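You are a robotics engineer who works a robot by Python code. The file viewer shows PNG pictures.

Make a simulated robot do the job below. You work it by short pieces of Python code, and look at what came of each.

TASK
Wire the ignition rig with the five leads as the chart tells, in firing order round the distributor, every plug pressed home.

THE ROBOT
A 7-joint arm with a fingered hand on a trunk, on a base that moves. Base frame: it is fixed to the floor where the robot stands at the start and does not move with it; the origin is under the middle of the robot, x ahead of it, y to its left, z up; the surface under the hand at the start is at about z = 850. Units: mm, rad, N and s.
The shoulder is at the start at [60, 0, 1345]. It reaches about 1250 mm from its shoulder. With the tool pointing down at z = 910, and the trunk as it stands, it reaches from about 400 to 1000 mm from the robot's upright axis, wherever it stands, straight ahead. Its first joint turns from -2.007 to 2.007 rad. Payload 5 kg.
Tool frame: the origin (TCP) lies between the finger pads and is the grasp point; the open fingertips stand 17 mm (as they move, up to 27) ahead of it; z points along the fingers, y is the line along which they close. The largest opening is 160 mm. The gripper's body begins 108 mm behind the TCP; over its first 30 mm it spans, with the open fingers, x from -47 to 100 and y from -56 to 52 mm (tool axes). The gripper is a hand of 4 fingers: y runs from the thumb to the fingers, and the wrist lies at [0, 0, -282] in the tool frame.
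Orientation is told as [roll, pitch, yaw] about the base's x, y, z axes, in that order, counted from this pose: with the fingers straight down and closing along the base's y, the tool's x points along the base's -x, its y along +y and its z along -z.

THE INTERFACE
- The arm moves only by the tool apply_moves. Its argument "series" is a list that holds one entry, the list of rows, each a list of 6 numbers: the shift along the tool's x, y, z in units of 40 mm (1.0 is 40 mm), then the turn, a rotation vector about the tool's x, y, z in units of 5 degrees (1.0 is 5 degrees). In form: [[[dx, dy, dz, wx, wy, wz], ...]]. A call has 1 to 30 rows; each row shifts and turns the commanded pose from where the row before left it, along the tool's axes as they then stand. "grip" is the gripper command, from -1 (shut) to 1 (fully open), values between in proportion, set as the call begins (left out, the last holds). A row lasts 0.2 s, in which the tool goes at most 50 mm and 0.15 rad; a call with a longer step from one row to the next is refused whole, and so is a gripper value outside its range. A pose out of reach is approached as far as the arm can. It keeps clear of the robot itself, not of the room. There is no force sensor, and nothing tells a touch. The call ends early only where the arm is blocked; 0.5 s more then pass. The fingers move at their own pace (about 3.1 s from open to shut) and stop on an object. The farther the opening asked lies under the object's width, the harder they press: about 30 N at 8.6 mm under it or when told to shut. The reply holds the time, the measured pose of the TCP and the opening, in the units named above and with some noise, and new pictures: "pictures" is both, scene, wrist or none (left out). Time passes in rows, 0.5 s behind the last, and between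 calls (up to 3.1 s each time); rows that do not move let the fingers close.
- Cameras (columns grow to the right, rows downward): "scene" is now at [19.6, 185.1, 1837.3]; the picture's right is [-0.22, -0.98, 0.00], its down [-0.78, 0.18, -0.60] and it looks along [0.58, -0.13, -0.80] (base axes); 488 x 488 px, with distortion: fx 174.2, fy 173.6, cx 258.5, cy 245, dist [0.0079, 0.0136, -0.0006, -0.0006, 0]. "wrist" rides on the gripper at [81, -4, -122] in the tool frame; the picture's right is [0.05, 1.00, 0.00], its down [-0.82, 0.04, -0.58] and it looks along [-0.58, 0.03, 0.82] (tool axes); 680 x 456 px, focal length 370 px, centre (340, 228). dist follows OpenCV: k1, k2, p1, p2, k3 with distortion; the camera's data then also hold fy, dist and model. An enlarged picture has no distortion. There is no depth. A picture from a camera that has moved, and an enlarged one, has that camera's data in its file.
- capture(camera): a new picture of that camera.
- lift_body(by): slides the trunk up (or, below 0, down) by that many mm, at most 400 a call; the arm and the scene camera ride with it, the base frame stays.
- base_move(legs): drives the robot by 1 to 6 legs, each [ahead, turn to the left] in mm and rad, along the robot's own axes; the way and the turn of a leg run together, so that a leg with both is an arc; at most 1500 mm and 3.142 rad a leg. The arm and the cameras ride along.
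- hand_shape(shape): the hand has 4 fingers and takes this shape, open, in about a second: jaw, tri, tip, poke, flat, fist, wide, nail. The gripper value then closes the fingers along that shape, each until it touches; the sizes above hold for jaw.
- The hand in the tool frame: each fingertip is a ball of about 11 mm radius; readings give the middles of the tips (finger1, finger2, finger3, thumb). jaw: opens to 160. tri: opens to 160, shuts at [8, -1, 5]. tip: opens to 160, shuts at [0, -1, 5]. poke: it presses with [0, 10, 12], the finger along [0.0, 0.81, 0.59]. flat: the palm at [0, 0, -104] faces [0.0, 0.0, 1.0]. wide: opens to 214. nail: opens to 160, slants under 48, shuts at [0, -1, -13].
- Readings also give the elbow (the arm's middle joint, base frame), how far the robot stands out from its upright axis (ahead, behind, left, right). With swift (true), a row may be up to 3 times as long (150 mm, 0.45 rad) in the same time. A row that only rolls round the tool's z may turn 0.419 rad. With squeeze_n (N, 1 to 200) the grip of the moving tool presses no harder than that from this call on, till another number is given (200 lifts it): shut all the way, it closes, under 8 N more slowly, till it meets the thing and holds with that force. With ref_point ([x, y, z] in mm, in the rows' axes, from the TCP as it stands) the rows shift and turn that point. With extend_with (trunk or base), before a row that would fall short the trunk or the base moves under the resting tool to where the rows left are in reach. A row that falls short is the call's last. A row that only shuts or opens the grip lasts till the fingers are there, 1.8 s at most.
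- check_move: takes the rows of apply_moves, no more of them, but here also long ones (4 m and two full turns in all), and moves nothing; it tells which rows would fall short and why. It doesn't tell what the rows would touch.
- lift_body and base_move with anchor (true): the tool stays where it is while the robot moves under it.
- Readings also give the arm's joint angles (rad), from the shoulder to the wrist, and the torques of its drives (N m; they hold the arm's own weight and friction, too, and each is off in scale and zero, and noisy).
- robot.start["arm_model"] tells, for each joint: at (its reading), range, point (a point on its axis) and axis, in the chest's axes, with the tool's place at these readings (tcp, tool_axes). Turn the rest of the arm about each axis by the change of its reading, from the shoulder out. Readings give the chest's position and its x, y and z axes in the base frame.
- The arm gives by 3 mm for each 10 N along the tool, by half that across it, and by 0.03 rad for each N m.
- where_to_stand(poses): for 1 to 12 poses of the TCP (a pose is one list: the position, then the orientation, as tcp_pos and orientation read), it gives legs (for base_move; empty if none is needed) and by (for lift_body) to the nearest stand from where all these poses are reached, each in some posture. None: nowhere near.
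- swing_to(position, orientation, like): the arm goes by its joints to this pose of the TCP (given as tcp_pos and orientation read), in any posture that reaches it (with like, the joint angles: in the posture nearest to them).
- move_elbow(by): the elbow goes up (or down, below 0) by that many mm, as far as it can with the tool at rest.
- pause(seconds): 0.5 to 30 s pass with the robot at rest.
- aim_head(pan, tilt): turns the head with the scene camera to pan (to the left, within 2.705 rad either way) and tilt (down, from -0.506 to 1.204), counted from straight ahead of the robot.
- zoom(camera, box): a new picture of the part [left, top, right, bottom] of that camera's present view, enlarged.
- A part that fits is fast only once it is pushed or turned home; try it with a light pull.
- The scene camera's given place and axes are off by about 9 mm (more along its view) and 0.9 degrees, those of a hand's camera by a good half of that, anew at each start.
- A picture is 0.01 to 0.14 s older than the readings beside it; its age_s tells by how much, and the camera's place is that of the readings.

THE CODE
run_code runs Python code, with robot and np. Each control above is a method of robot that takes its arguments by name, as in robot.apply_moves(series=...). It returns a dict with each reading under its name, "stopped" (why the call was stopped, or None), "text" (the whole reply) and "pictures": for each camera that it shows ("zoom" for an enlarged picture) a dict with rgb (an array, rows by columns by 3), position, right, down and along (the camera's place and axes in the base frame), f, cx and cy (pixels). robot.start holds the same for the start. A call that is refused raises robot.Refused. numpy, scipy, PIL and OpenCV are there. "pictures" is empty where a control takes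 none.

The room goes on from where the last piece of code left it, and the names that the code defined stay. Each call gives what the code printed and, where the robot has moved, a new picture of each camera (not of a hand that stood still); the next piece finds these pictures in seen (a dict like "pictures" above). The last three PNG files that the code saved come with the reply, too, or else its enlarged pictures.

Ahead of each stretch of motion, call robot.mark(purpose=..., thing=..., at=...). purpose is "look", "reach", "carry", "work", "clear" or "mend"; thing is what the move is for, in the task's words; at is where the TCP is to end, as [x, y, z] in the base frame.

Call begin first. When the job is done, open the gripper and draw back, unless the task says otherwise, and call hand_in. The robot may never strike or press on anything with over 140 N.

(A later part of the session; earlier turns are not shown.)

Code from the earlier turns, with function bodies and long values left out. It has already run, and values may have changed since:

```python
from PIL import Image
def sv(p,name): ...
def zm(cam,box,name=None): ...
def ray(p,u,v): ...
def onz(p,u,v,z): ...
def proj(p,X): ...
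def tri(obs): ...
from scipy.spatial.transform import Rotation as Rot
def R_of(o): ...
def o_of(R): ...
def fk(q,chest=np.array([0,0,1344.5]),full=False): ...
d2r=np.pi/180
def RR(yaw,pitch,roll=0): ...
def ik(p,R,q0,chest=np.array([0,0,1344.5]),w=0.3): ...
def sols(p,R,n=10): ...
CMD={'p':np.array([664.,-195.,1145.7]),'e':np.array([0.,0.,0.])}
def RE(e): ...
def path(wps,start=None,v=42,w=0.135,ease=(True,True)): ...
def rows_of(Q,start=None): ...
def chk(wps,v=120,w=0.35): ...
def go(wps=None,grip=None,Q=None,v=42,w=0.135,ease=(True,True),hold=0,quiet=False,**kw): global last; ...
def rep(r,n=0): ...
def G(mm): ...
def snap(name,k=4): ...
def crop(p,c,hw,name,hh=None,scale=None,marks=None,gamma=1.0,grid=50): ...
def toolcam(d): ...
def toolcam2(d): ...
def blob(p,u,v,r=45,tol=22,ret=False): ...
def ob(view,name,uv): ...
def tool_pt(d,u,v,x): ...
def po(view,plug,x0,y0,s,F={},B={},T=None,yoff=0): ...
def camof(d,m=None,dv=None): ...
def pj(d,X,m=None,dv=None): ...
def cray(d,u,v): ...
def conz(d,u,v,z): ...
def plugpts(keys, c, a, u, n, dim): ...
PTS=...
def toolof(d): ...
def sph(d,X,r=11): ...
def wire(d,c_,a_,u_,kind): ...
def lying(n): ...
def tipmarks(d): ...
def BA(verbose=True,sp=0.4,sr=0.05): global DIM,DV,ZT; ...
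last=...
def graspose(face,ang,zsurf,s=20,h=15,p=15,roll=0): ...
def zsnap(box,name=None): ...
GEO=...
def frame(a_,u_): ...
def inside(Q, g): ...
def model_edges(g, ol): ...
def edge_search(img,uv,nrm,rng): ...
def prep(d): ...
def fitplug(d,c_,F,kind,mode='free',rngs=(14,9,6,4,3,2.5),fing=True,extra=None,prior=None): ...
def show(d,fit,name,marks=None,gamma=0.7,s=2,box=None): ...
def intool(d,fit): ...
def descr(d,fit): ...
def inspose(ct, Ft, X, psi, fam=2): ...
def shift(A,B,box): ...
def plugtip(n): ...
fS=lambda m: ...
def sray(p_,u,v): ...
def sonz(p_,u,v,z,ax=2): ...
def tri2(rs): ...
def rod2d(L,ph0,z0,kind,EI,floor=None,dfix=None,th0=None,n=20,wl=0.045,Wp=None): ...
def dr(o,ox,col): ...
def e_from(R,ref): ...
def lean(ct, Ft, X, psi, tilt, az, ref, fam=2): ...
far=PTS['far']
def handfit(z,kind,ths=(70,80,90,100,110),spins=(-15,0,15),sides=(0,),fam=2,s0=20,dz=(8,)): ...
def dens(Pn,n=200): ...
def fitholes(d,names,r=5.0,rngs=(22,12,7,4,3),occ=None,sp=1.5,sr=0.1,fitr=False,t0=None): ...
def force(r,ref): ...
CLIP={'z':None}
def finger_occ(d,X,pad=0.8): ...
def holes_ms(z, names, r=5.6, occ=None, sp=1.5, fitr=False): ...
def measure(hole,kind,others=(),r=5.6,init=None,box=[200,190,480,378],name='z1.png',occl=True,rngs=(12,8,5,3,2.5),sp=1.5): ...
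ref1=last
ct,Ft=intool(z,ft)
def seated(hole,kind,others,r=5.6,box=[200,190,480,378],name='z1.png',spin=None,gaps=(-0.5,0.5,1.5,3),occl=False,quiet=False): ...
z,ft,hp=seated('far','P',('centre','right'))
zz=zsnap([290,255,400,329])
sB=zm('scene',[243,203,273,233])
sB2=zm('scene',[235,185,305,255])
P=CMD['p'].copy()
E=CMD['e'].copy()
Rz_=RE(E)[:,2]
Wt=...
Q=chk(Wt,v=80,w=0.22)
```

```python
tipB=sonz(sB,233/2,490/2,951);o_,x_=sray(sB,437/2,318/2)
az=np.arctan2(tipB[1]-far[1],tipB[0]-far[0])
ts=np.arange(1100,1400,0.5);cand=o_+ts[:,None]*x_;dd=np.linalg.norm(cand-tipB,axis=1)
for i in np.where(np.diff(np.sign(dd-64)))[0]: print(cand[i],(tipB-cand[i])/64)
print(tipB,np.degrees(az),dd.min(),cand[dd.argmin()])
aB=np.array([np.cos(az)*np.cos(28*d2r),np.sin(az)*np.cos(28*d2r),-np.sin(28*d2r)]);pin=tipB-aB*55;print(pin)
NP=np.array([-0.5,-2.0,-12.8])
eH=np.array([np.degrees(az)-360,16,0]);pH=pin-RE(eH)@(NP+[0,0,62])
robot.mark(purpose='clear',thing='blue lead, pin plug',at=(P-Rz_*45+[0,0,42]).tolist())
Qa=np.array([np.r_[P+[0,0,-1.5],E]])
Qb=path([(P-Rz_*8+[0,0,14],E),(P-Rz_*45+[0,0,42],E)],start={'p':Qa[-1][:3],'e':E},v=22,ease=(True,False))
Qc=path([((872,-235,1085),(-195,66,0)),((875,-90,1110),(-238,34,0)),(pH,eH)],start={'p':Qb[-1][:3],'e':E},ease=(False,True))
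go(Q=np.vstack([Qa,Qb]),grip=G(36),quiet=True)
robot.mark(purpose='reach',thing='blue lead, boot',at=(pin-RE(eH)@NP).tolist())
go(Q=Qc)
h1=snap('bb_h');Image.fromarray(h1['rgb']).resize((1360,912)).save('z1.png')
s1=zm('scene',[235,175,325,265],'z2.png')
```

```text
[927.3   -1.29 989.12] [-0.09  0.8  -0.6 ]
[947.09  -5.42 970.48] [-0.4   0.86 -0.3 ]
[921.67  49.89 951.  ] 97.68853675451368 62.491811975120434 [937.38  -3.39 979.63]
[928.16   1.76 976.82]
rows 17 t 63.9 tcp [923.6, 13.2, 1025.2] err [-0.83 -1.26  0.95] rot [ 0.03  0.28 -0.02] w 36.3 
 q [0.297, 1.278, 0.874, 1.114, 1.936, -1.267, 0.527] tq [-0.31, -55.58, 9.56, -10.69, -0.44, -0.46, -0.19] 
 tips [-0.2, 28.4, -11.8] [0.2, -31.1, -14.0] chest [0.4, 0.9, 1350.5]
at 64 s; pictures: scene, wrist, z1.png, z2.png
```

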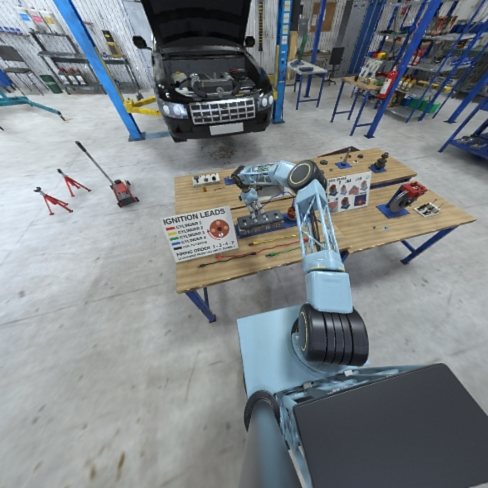

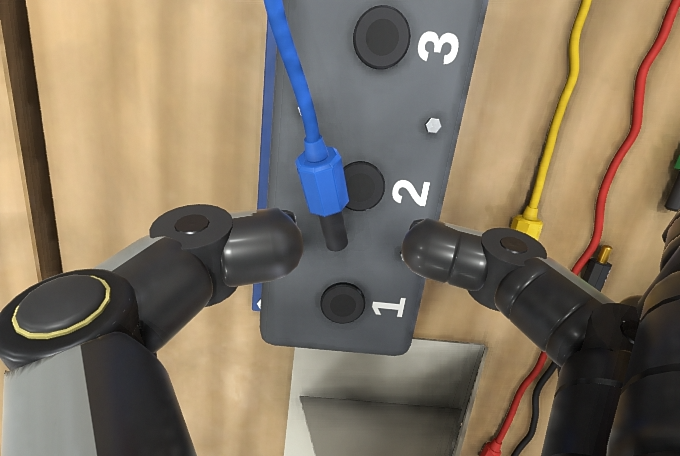

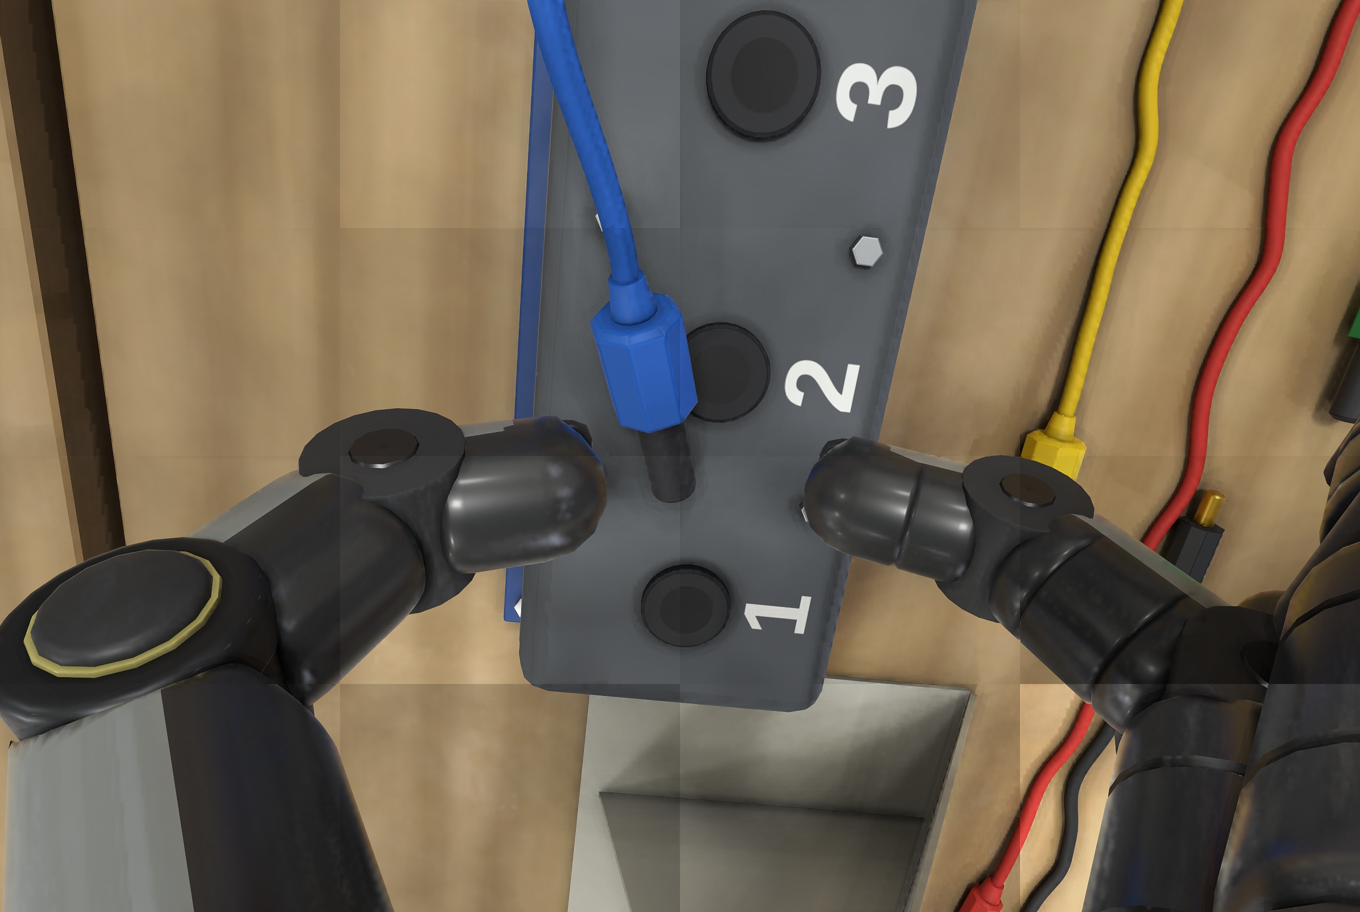

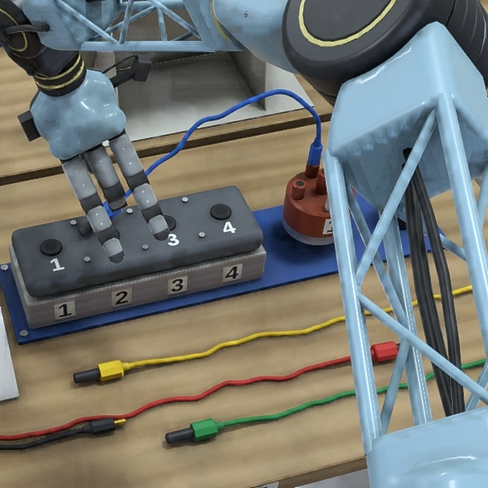

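```python
def freefit(z,kind,uv_tip,uv_back,ztip,rngs=(16,12,8,5,3,2.5),spins=(-15,0,15),fing=True,dzs=(0,)):
    Lg=GEO[kind]['Ls']+30;best=None
    for dz in dzs:
        T_=conz(z,*uv_tip,ztip+dz);o,x=cray(z,*uv_back);b_=x@(T_-o);disc=b_*b_-((T_-o)@(T_-o)-Lg*Lg)
        for t in ([b_-np.sqrt(disc),b_+np.sqrt(disc)] if disc>0 else [b_]):
            a_=T_-(o+t*x);a_/=np.linalg.norm(a_)
            if a_[2]>0.25: continue
            for sp in spins:
                F=frame(a_,np.array([0.01,0,1.]))@Rot.from_euler('z',sp*d2r).as_matrix()
                try: f1=fitplug(z,T_-a_*GEO[kind]['Ls'],F,kind,rngs=rngs,fing=fing)
                except Exception: continue
                s_=float((f1['w']*(np.abs(f1['r'])<1.0)).sum())
                if best is None or s_>best[0]:best=(s_,f1)
    f1=best[1];a_=f1['F'][:,2];u_=f1['F'][:,0];up=frame(a_,np.array([0,0,1.]))
    sp=np.degrees(np.arctan2(u_@up[:,1],u_@up[:,0]));sp=(sp+22.5)%45-22.5
    f1['az']=np.degrees(np.arctan2(a_[1],a_[0]));f1['el']=np.degrees(np.arcsin(a_[2]));f1['spin']=sp
    print('face',f1['c'],'tip',f1['tip'],'az %.1f el %.1f spin %.1f rms %.2f'%(f1['az'],f1['el'],sp,f1['rms']),'sd',f1['sd']);return f1
def topx(z,box,u,v): return ((u-box[0])*680/(box[2]-box[0]),(v-box[1])*680/(box[2]-box[0]))
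box=[235,125,445,266];z=zsnap(box)
fb=freefit(z,'B',topx(z,box,336,243),topx(z,box,317.5,159),951);show(z,fb,'z1.png')
hw=holes_ms(h1,['w1','w3'],r=8.6,fitr=True);print(hw['x'],hw['rms'])
show(h1,hw,'z2.png',box=[1380,0,1700,320],s=3,gamma=0.5)
show(h1,hw,'z3.png',box=[1220,1080,1540,1340],s=3,gamma=0.5)
```

```text
face [933.04  19.87 965.28] tip [921.74  49.88 951.26] az 110.6 el -23.6 spin -11.4 rms 0.32 sd [0.03 0.1  0.29 0.19 0.25 0.14]
[-4.73  2.24 -0.59  0.   -0.    0.01 -0.08] 1.0023625955807416
at 64 s; pictures: z1.png, z2.png, z3.png
```

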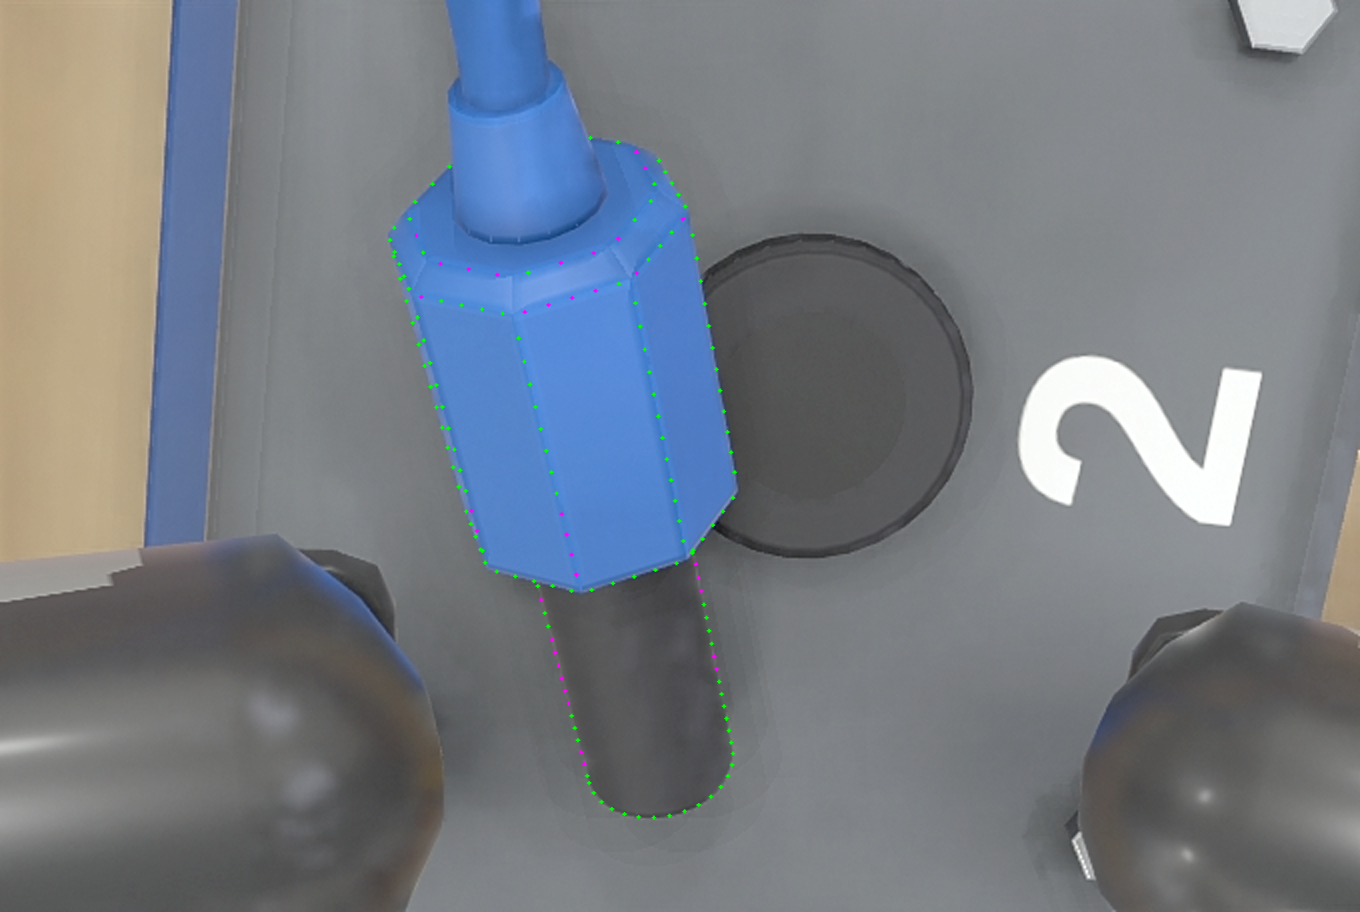

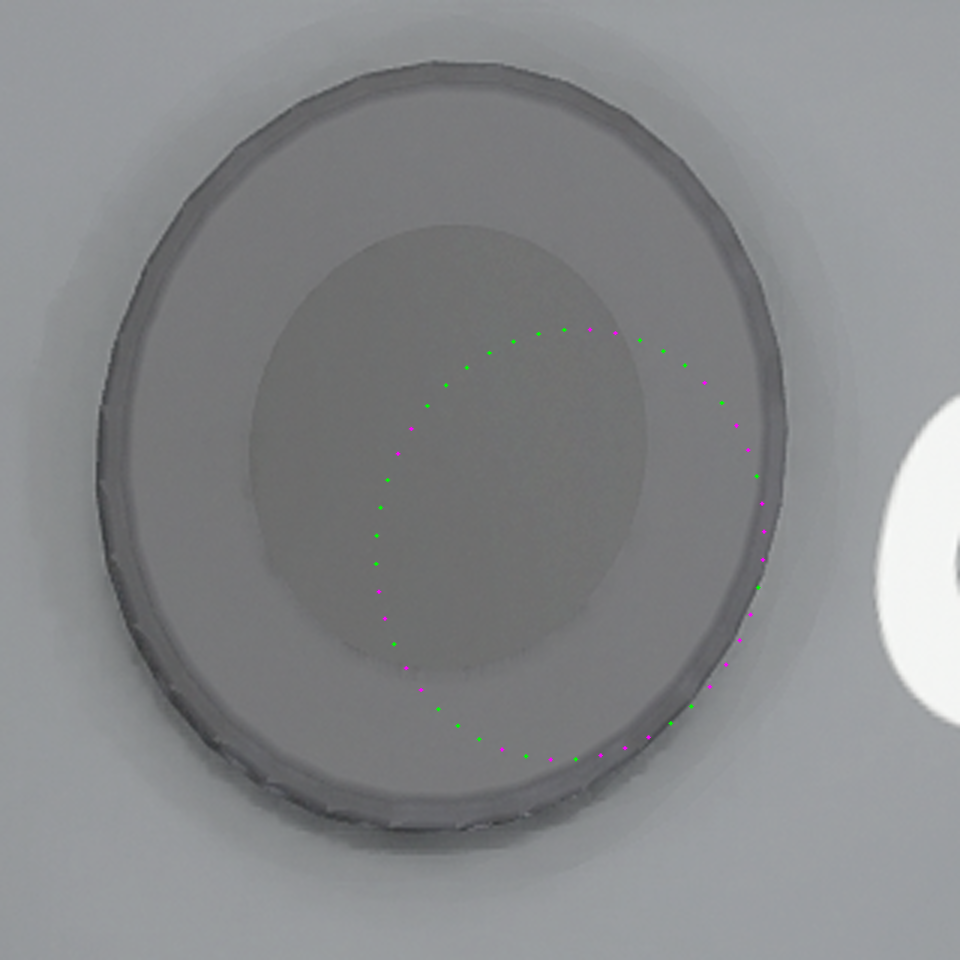

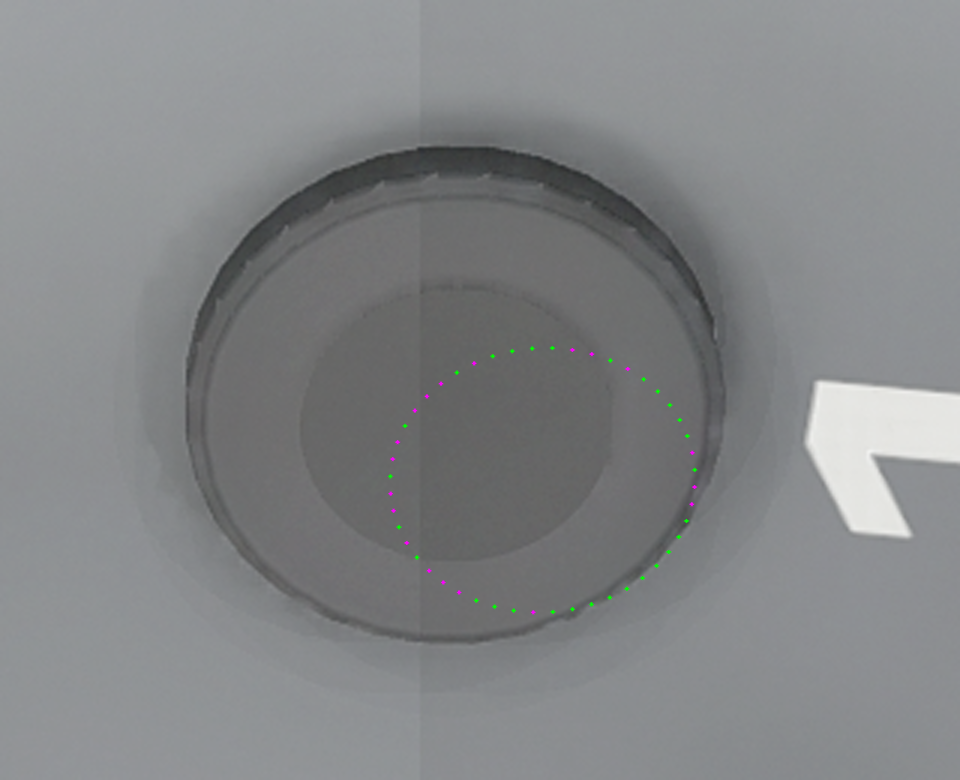

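```python
def grasp3d(fit,th=80,s=20,fam=2,ref=None,dz=0,spin=None):
    a_=fit['F'][:,2];up=frame(a_,np.array([0,0,1.]));sp=(fit['spin'] if spin is None else spin)*d2r
    u_=np.cos(sp)*up[:,0]+np.sin(sp)*up[:,1]
    zt=np.cos(th*d2r)*a_-np.sin(th*d2r)*u_;xt=(-1 if fam==2 else 1)*(np.sin(th*d2r)*a_+np.cos(th*d2r)*u_);R=np.c_[xt,np.cross(zt,xt),zt]
    X=fit['c']-a_*s+u_*dz
    return X-R@NP,e_from(R,CMD['e'] if ref is None else ref)
gp,ge=grasp3d(fb);print(gp,ge)
robot.mark(purpose='reach',thing='blue lead, boot',at=gp.tolist())
go([(gp-RE(ge)[:,2]*24,ge),(gp,ge)],v=22,w=0.1)
z=zsnap([235,170,465,324]);fb2=fitplug(z,fb['c'],fb['F'],'B',rngs=(20,14,8,5,3,2.5));descr(z,fb2);show(z,fb2,'z1.png',marks=tipmarks(z))
ct,Ft=intool(z,fb2);print('axis point at pinch',ct-Ft[:,2]*20,'tips',last['fingertips'][1],last['fingertips'][3])
```

```text
[941.27  -0.42 960.84] [-244.74   14.04  -10.46]
rows 7 t 65.6 tcp [941.1, 1.3, 960.7] err [-0.17  1.72 -0.14] rot [ 0.29 -0.12 -0.08] w 36.3 
 q [0.415, 1.302, 0.869, 1.3, 1.744, -0.911, 0.419] tq [-0.65, -53.95, 10.17, -8.99, -0.48, 0.03, -0.11] 
 tips [-0.2, 28.4, -11.8] [0.2, -31.1, -14.0] chest [0.6, 0.9, 1350.5]
in tool: face [-19.33  -2.05  -7.51] tip [-53.8   -1.98  -1.42] theta 80.0 side 0.1 rms 0.14 sd [0.03 0.09 0.13 0.19 0.24 0.12]
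axis point at pinch [  0.36  -2.09 -10.99] tips [-0.2, 28.4, -11.8] [0.2, -31.1, -14.0]
at 66 s; pictures: scene, wrist, z1.png
```

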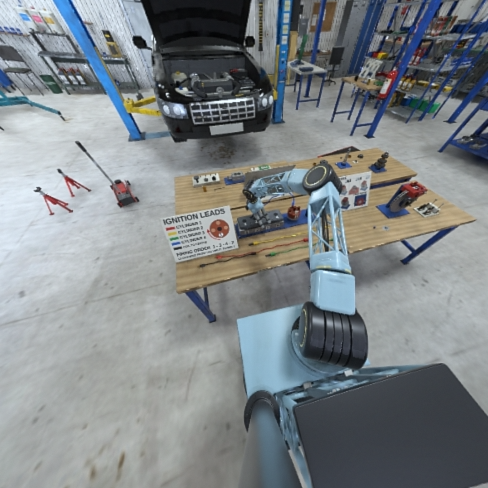

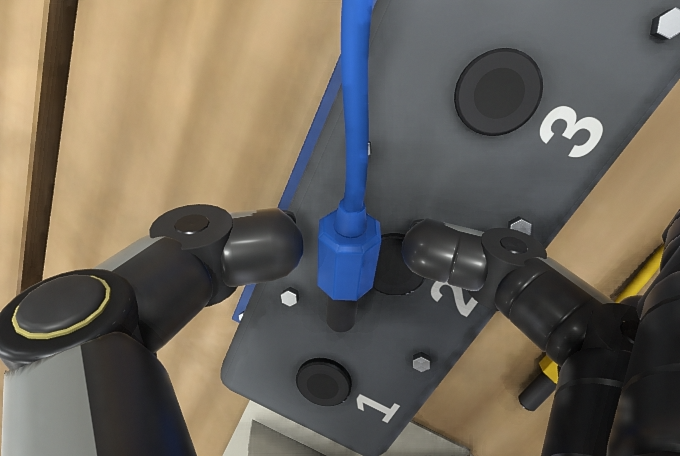

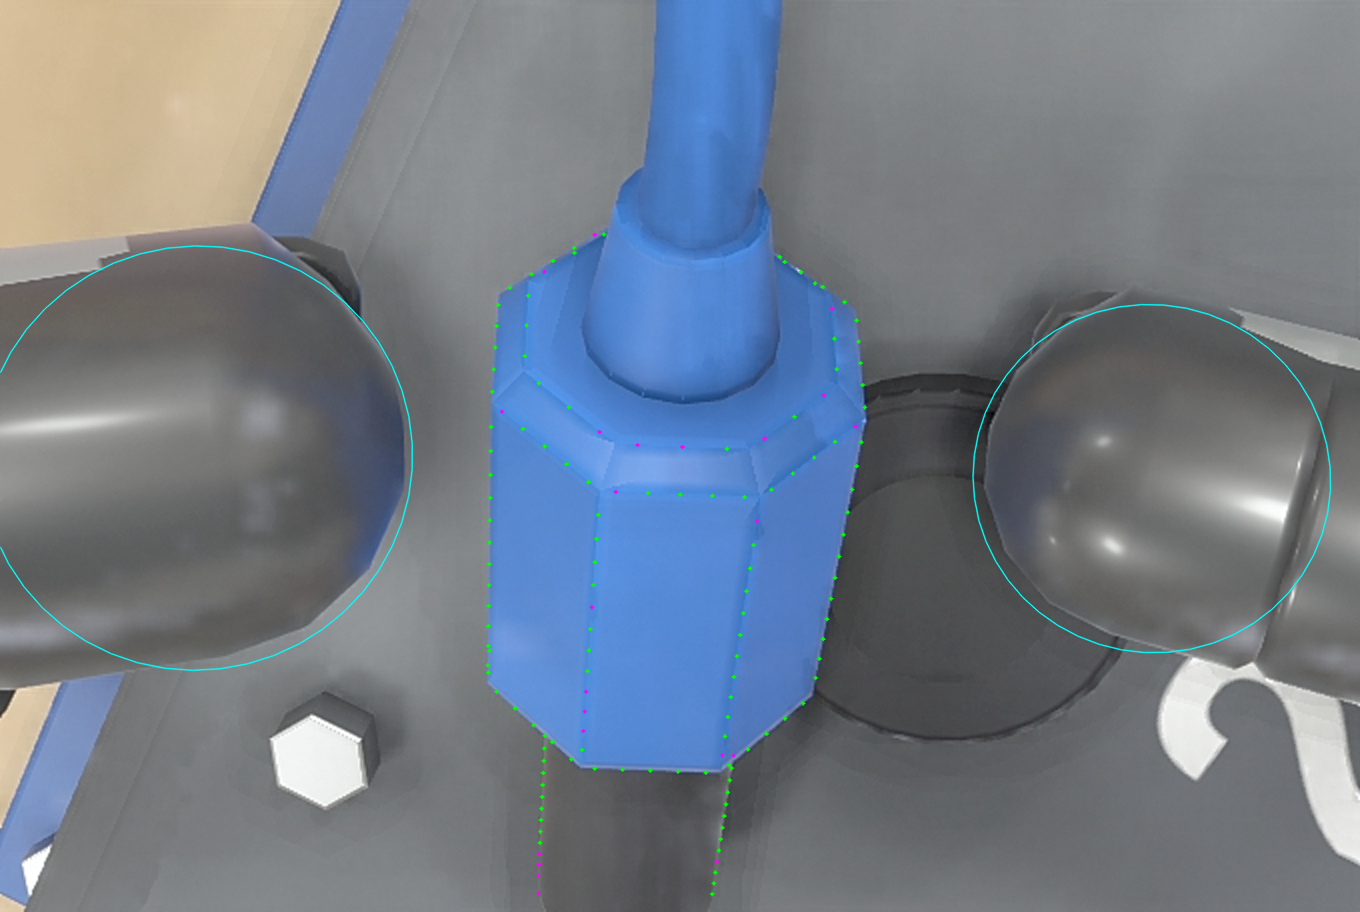

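```python
gp2=gp+RE(ge)[:,2]*2.0
go([(gp2,ge)],grip=-1,hold=3,squeeze_n=200)
z=zsnap([235,190,465,344]);p,R=toolof(z);fb3=fitplug(z,p+R@(ct-[0,0,2]),R@Ft,'B');descr(z,fb3);ct,Ft=intool(z,fb3);show(z,fb3,'z1.png',s=1)
w4=PTS['w4'];ref=CMD['e'].copy();W=[]
for X,psi,tl,az in (((933,12,998),-64,52,-70),((928,-70,1012),-54,20,-72),(w4+[0,0,35+16],-45,0,0)):
    w_=lean(ct,Ft,X,psi,tl,az,ref);ref=w_[1];W.append(w_)
print(W);Q=chk(W+[(W[-1][0]-[0,0,56],W[-1][1])],v=60,w=0.2)
```

```text
rows 1 t 66.8 tcp [941.8, -0.0, 959.3] err [0.01 0.71 0.37] rot [ 0.29 -0.12 -0.08] w 17.6 
 q [0.415, 1.306, 0.867, 1.299, 1.742, -0.908, 0.419] tq [-0.92, -54.19, 10.61, -9.46, -0.46, -0.04, -0.22] 
 tips [0.1, 17.4, -11.8] [-0.4, -23.7, -14.6] chest [0.5, 1.0, 1350.5]
in tool: face [-15.79  -2.44 -16.42] tip [-50.39  -3.48 -11.25] theta 81.5 side -1.7 rms 0.88 sd [0.06 0.22 0.31 0.21 0.37 0.19]
[(array([940.42,  -8.66, 991.43]), array([-244.96,   29.75,   -3.67])), (array([ 938.33,  -89.49, 1018.2 ]), array([-234.46,   62.45,   -4.46])), (array([ 934.65, -162.05, 1013.08]), array([-225. ,   81.5,    1.7]))]
8 every row is in reach
fingertips at the last pose, as now bent (base frame): [[846.0, -242.0, 992.0], [913.0, -165.0, 960.0], [837.0, -237.0, 933.0], [939.0, -136.0, 959.0]]
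at 67 s; pictures: scene, wrist, z1.png
```

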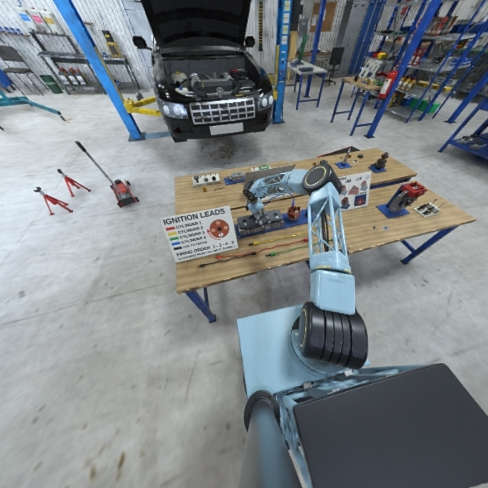

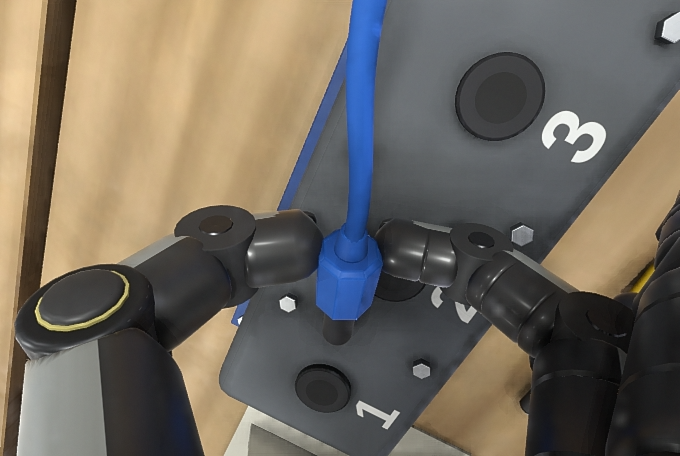

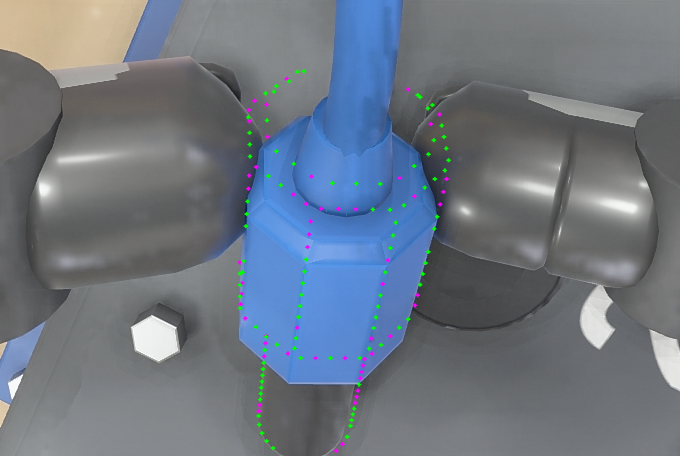

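```python
box=[235,190,465,344];z=zsnap(box)
fb3=freefit(z,'B',(305,440),(343,168),954,dzs=(-4,0,6,12),rngs=(20,14,8,5,3,2.5));descr(z,fb3);ct,Ft=intool(z,fb3);show(z,fb3,'z1.png',marks=tipmarks(z));print(last['fingertips'],robot.check_move(series=[[[0]*6]])['text'])
for s_ in (20,24,28):print(ct-Ft[:,2]*s_)
```

```text
face [930.41  24.39 966.84] tip [920.77  54.2  951.24] az 107.9 el -26.5 spin -15.4 rms 0.20 sd [0.03 0.11 0.15 0.14 0.24 0.14]
in tool: face [-23.91  -2.53 -12.98] tip [-57.94  -3.51  -4.84] theta 76.5 side -1.6 rms 0.20 sd [0.03 0.11 0.15 0.14 0.24 0.14]
[[30.0, 121.2, -11.8], [0.1, 17.4, -11.8], [-30.0, 121.7, -12.7], [-0.4, -23.7, -14.6]] every row is in reach
fingertips at the last pose, as now bent (base frame): [[843.0, -76.0, 955.0], [923.0, -6.0, 969.0], [820.0, -23.0, 941.0], [957.0, 11.0, 978.0]]
[ -4.47  -1.97 -17.63]
[ -0.58  -1.86 -18.56]
[  3.31  -1.75 -19.49]
at 67 s; pictures: scene, wrist, z1.png
```

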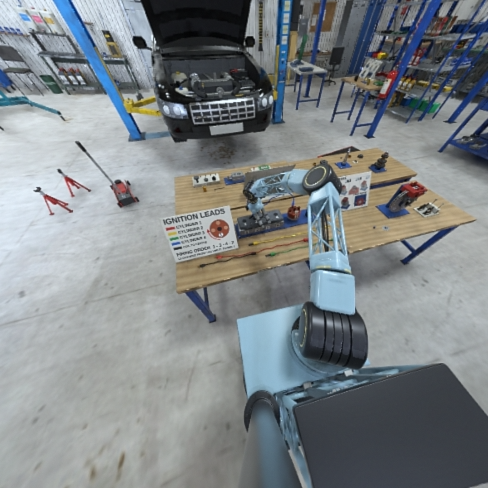

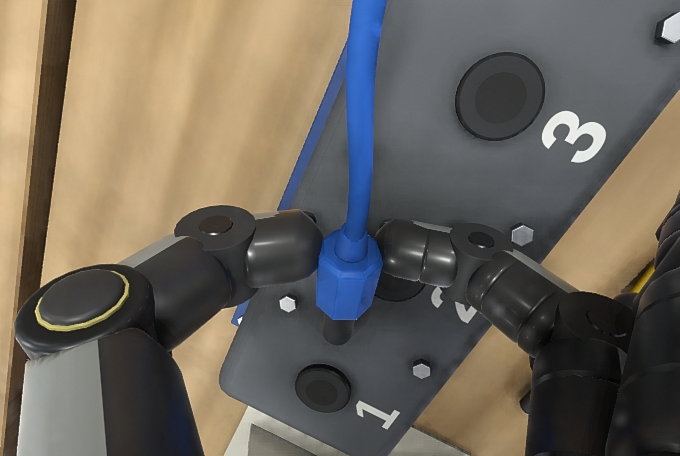

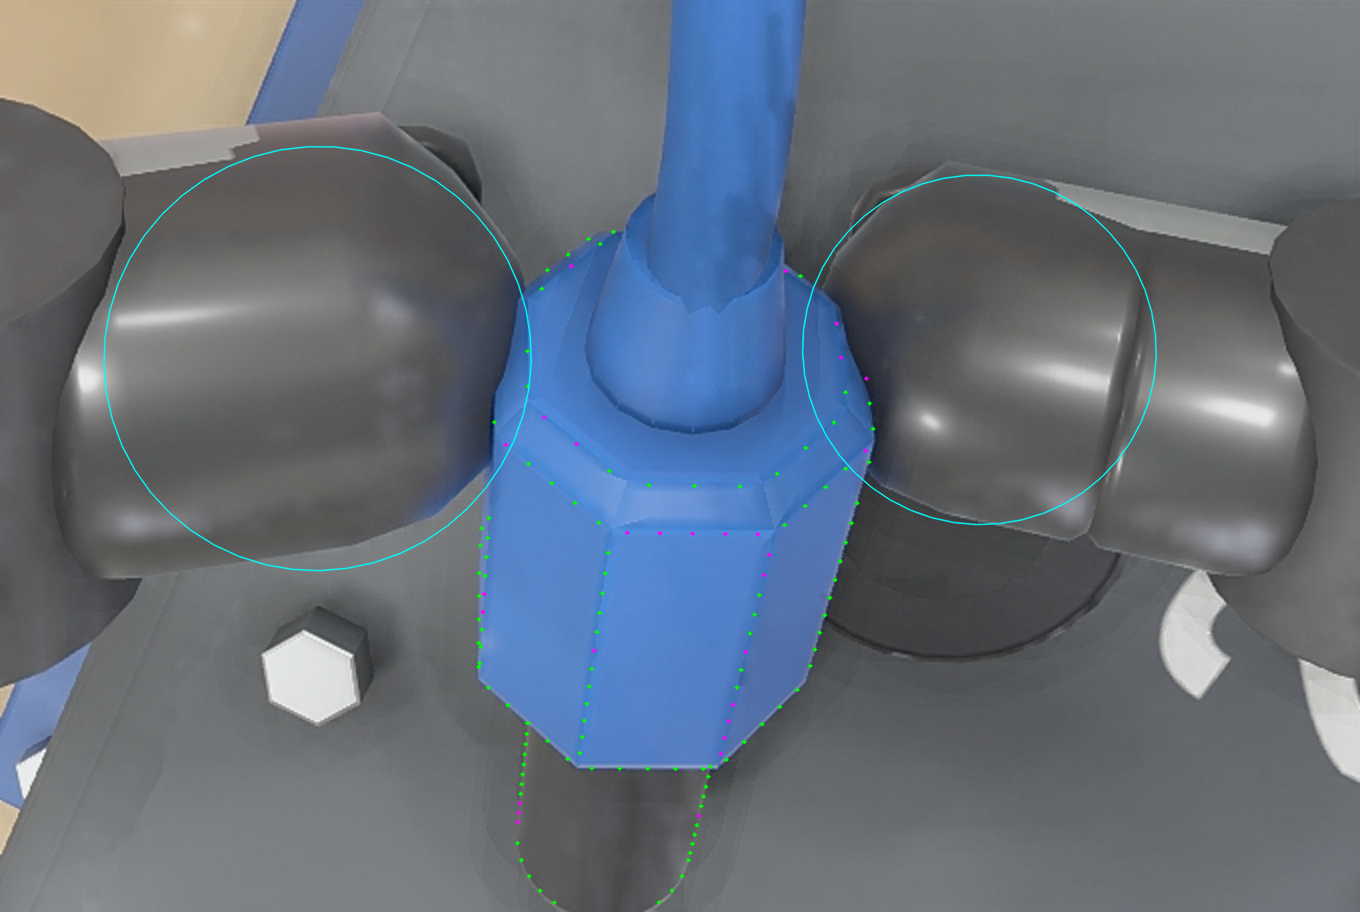

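```python
ref=CMD['e'].copy();W=[]
for X,psi,tl,az in (((931,14,996),-66,52,-72),((928,-70,1012),-54,20,-72),(w4+[0,0,35+16],-45,0,0)):
    w_=lean(ct,Ft,X,psi,tl,az,ref);ref=w_[1];W.append(w_)
robot.mark(purpose='carry',thing='blue lead, boot to cylinder 4',at=(W[-1][0]-[0,0,51]).tolist())
go(W[:1],v=16,w=0.08)
z=zsnap([235,190,485,358]);p,R=toolof(z);fb4=fitplug(z,p+R@ct,R@Ft,'B',rngs=(24,16,10,6,4,3,2.5));descr(z,fb4);show(z,fb4,'z1.png',s=1)
```

```text
rows 5 t 68.4 tcp [939.6, -11.1, 995.6] err [0.23 0.84 1.52] rot [ 0.06 -0.21  0.3 ] w 0.0 
 q [0.305, 1.251, 0.787, 1.257, 1.717, -1.087, 0.487] tq [-0.96, -54.38, 8.93, -11.57, -0.66, -0.62, -0.24] 
 tips [0.1, 6.3, -10.5] [-0.3, -12.9, -11.6] chest [0.5, 1.1, 1350.5]
in tool: face [ -8.27  -2.96 -27.38] tip [-41.69  -4.04 -17.05] theta 72.8 side -1.8 rms 0.50 sd [0.12 0.19 0.43 0.46 0.59 0.48]
at 69 s; pictures: scene, wrist, z1.png
```

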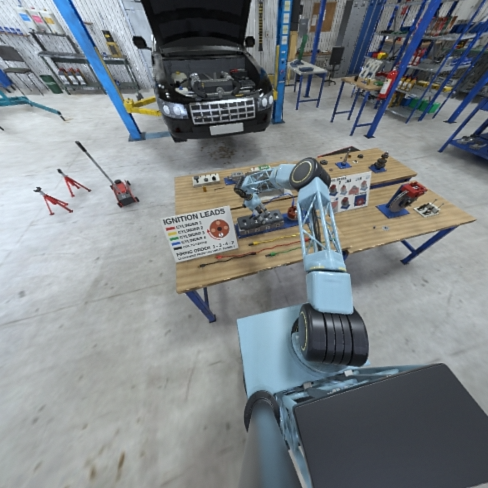

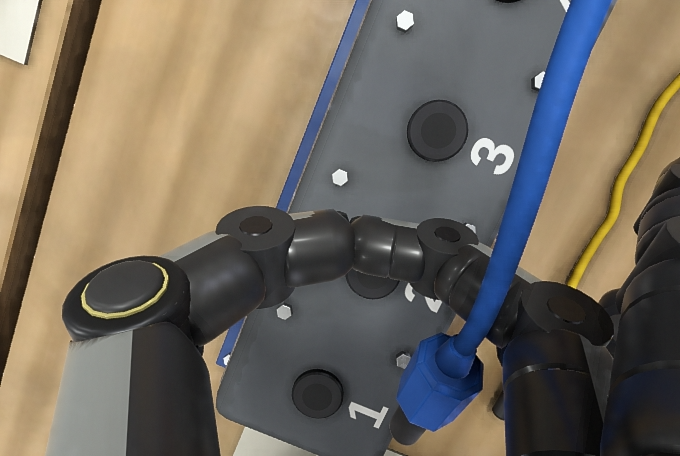

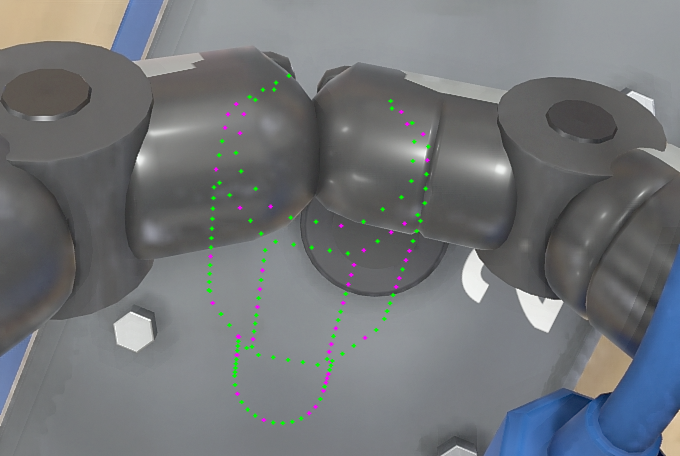

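```python
h2=snap('bb_x');Image.fromarray(h2['rgb']).resize((1360,912)).save('z1.png')
s1=zm('scene',[235,180,295,240]);show(s1,None,'z2.png',gamma=0.8,s=2)
s2=zm('scene',[225,165,325,265],'z3.png')
print(robot.check_move(series=[[[0]*6]])['text'],CMD)
```

```text
every row is in reach
fingertips at the last pose, as now bent (base frame): [[862.0, -76.0, 997.0], [931.0, -10.0, 1004.0], [843.0, -25.0, 972.0], [945.0, -3.0, 1007.0]] {'p': array([939.37, -11.94, 994.08]), 'e': array([-247.04,   24.79,   -3.73])}
at 83 s; pictures: scene, wrist, z1.png, z2.png, z3.png
```

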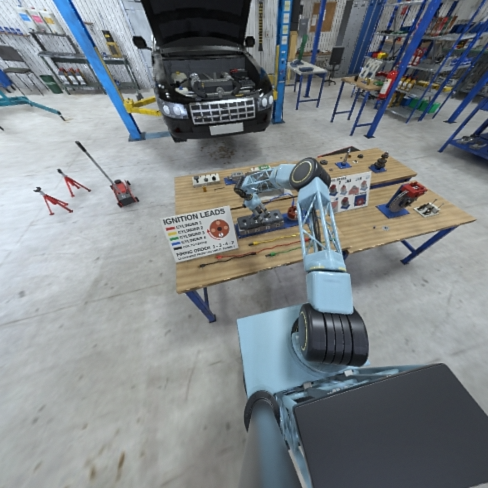

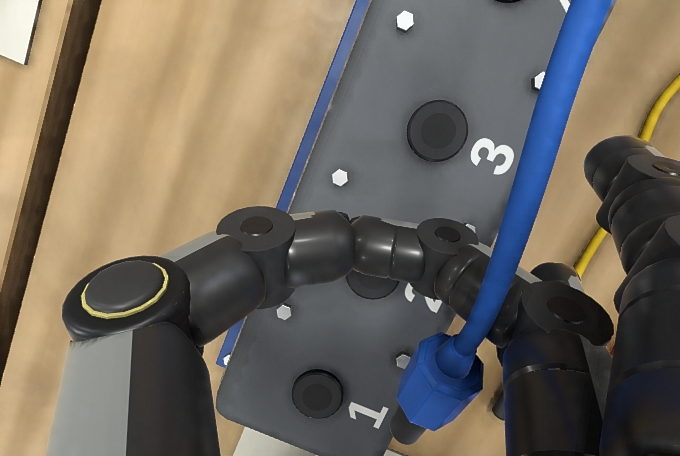

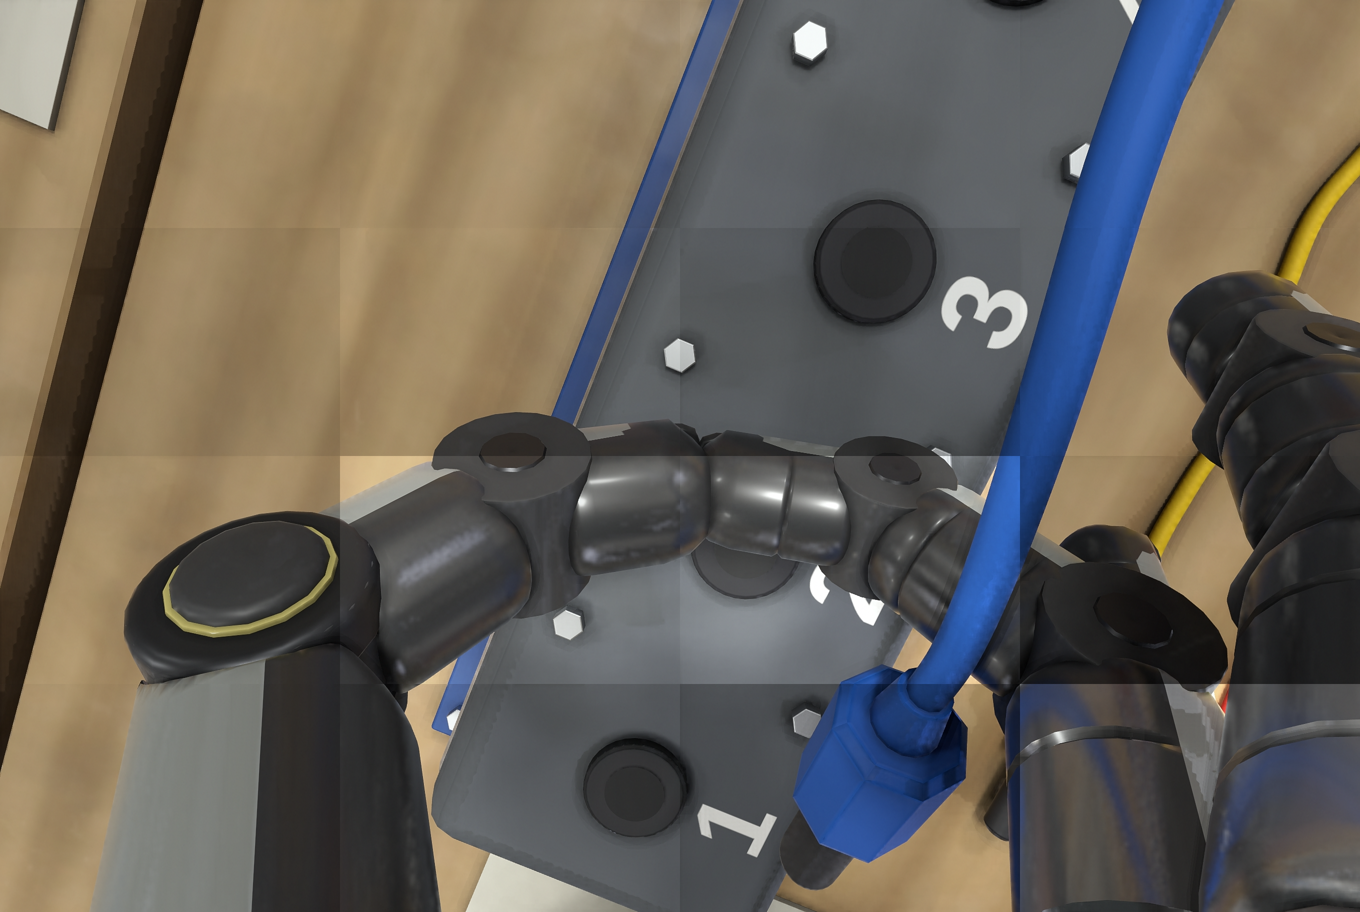

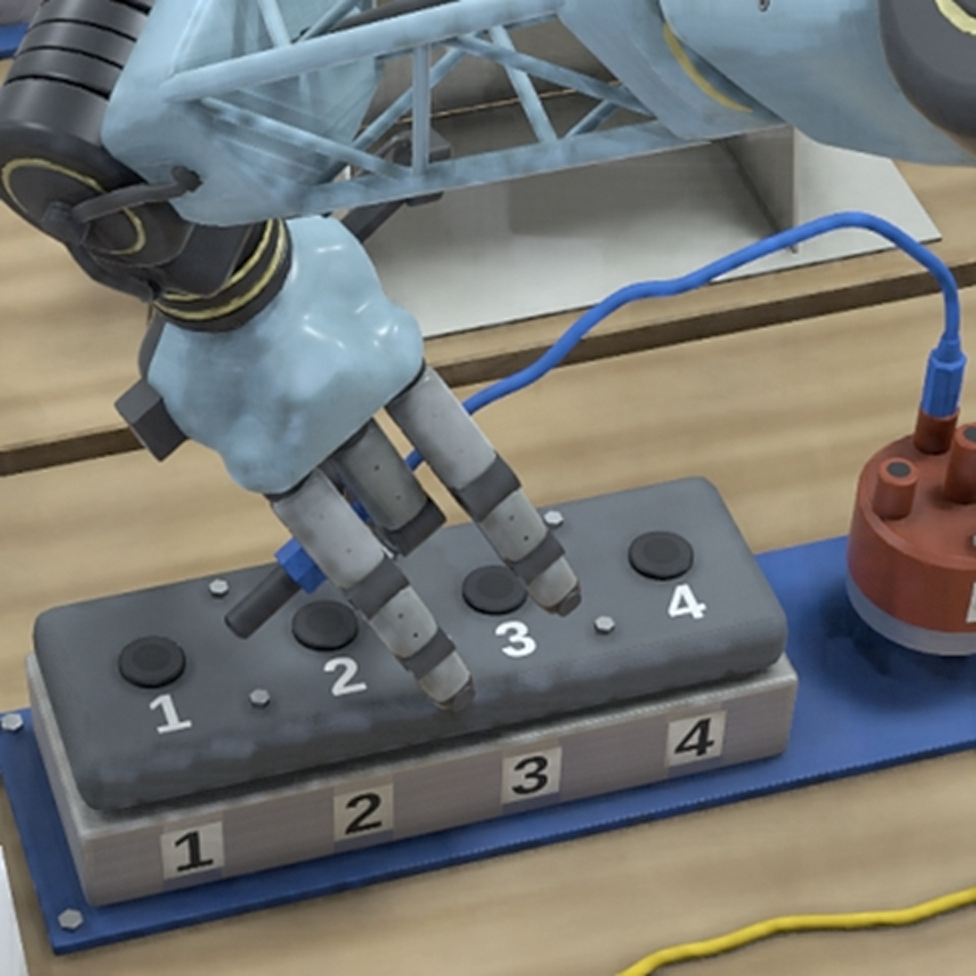

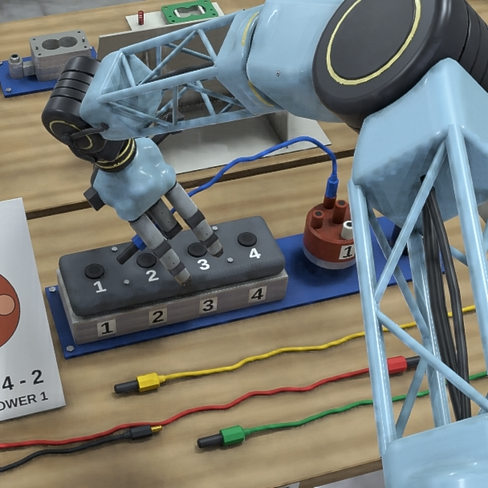

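```python
box=[320,300,540,447.5];z=zsnap(box)
fx=freefit(z,'B',topx(z,box,405,432),topx(z,box,451,363),985,dzs=(-15,0,15,30),rngs=(24,16,10,6,4,3,2.5),fing=False);descr(z,fx);show(z,fx,'z1.png')
print(tri2([cray(h2,810*2,866*2),sray(s1,234/2,628/2)]))
```

```text
face [ 885.85   33.62 1010.25] tip [877.91  62.04 991.41] az 105.6 el -32.6 spin 10.5 rms 0.30 sd [0.06 0.06 0.11 0.08 0.19 0.13]
in tool: face [-49.26  30.84 -41.39] tip [-83.8   28.25 -36.34] theta 81.7 side -4.2 rms 0.30 sd [0.06 0.06 0.11 0.08 0.19 0.13]
(array([877.14,  61.23, 993.25]), [1.2, 1.2])
at 85 s; pictures: z1.png
```

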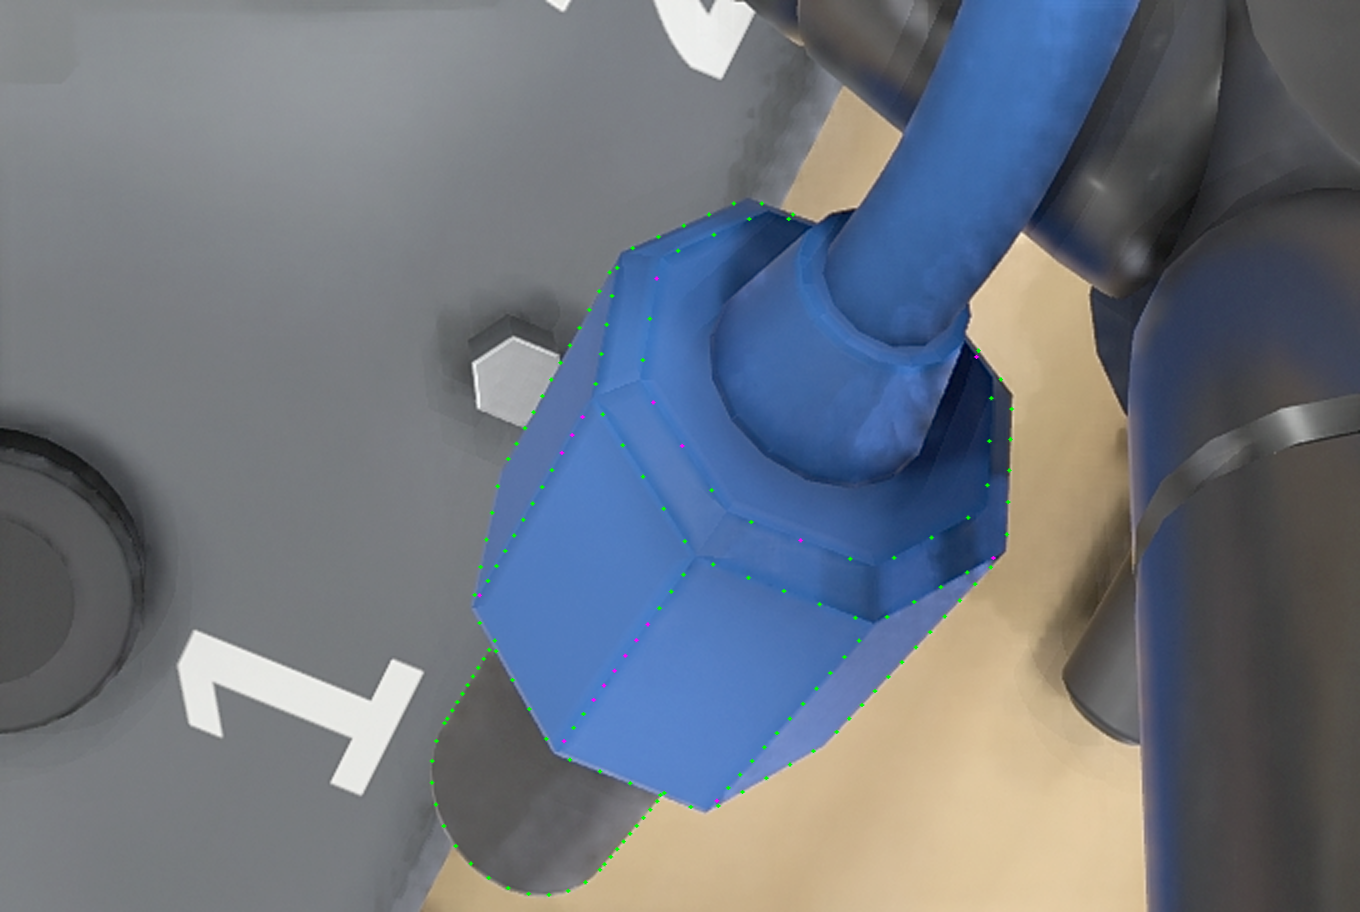

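```python
P=CMD['p'].copy();E=CMD['e'].copy();sup=np.array([-8,33,-47.]);E2=E+[0,0,5]
P2=P+RE(E)@sup-RE(E2)@sup+[34,0,-34]
robot.mark(purpose='mend',thing='blue lead, boot: set it back on the cover',at=P2.tolist())
go([(P+[24,0,-4],E+[0,0,3]),(P2,E2)],v=8,grip=G(4))
print(last['fingertips']);print(robot.check_move(series=[[[0]*6]])['text'])
s1=zm('scene',[235,180,295,240]);show(s1,None,'z2.png',gamma=0.8,s=2)
```

```text
rows 10 t 87.3 tcp [969.7, -12.2, 957.7] err [-0.57  1.05  0.57] rot [ 0.01  0.21 -0.08] w 3.9 
 q [0.218, 1.384, 0.78, 0.991, 1.77, -1.187, 0.314] tq [-0.46, -58.89, 7.85, -11.32, -0.66, -0.57, -0.12] 
 tips [0.3, 12.7, -11.9] [0.4, -15.0, -14.1] chest [0.6, 1.1, 1350.5]
[[30.1, 125.1, -15.8], [0.3, 12.7, -11.9], [-29.8, 125.4, -15.1], [0.4, -15.0, -14.1]]
every row is in reach
fingertips at the last pose, as now bent (base frame): [[863.0, -81.0, 987.0], [957.0, -13.0, 969.0], [842.0, -31.0, 962.0], [982.0, -2.0, 970.0]]
at 87 s; pictures: scene, wrist, z2.png
```

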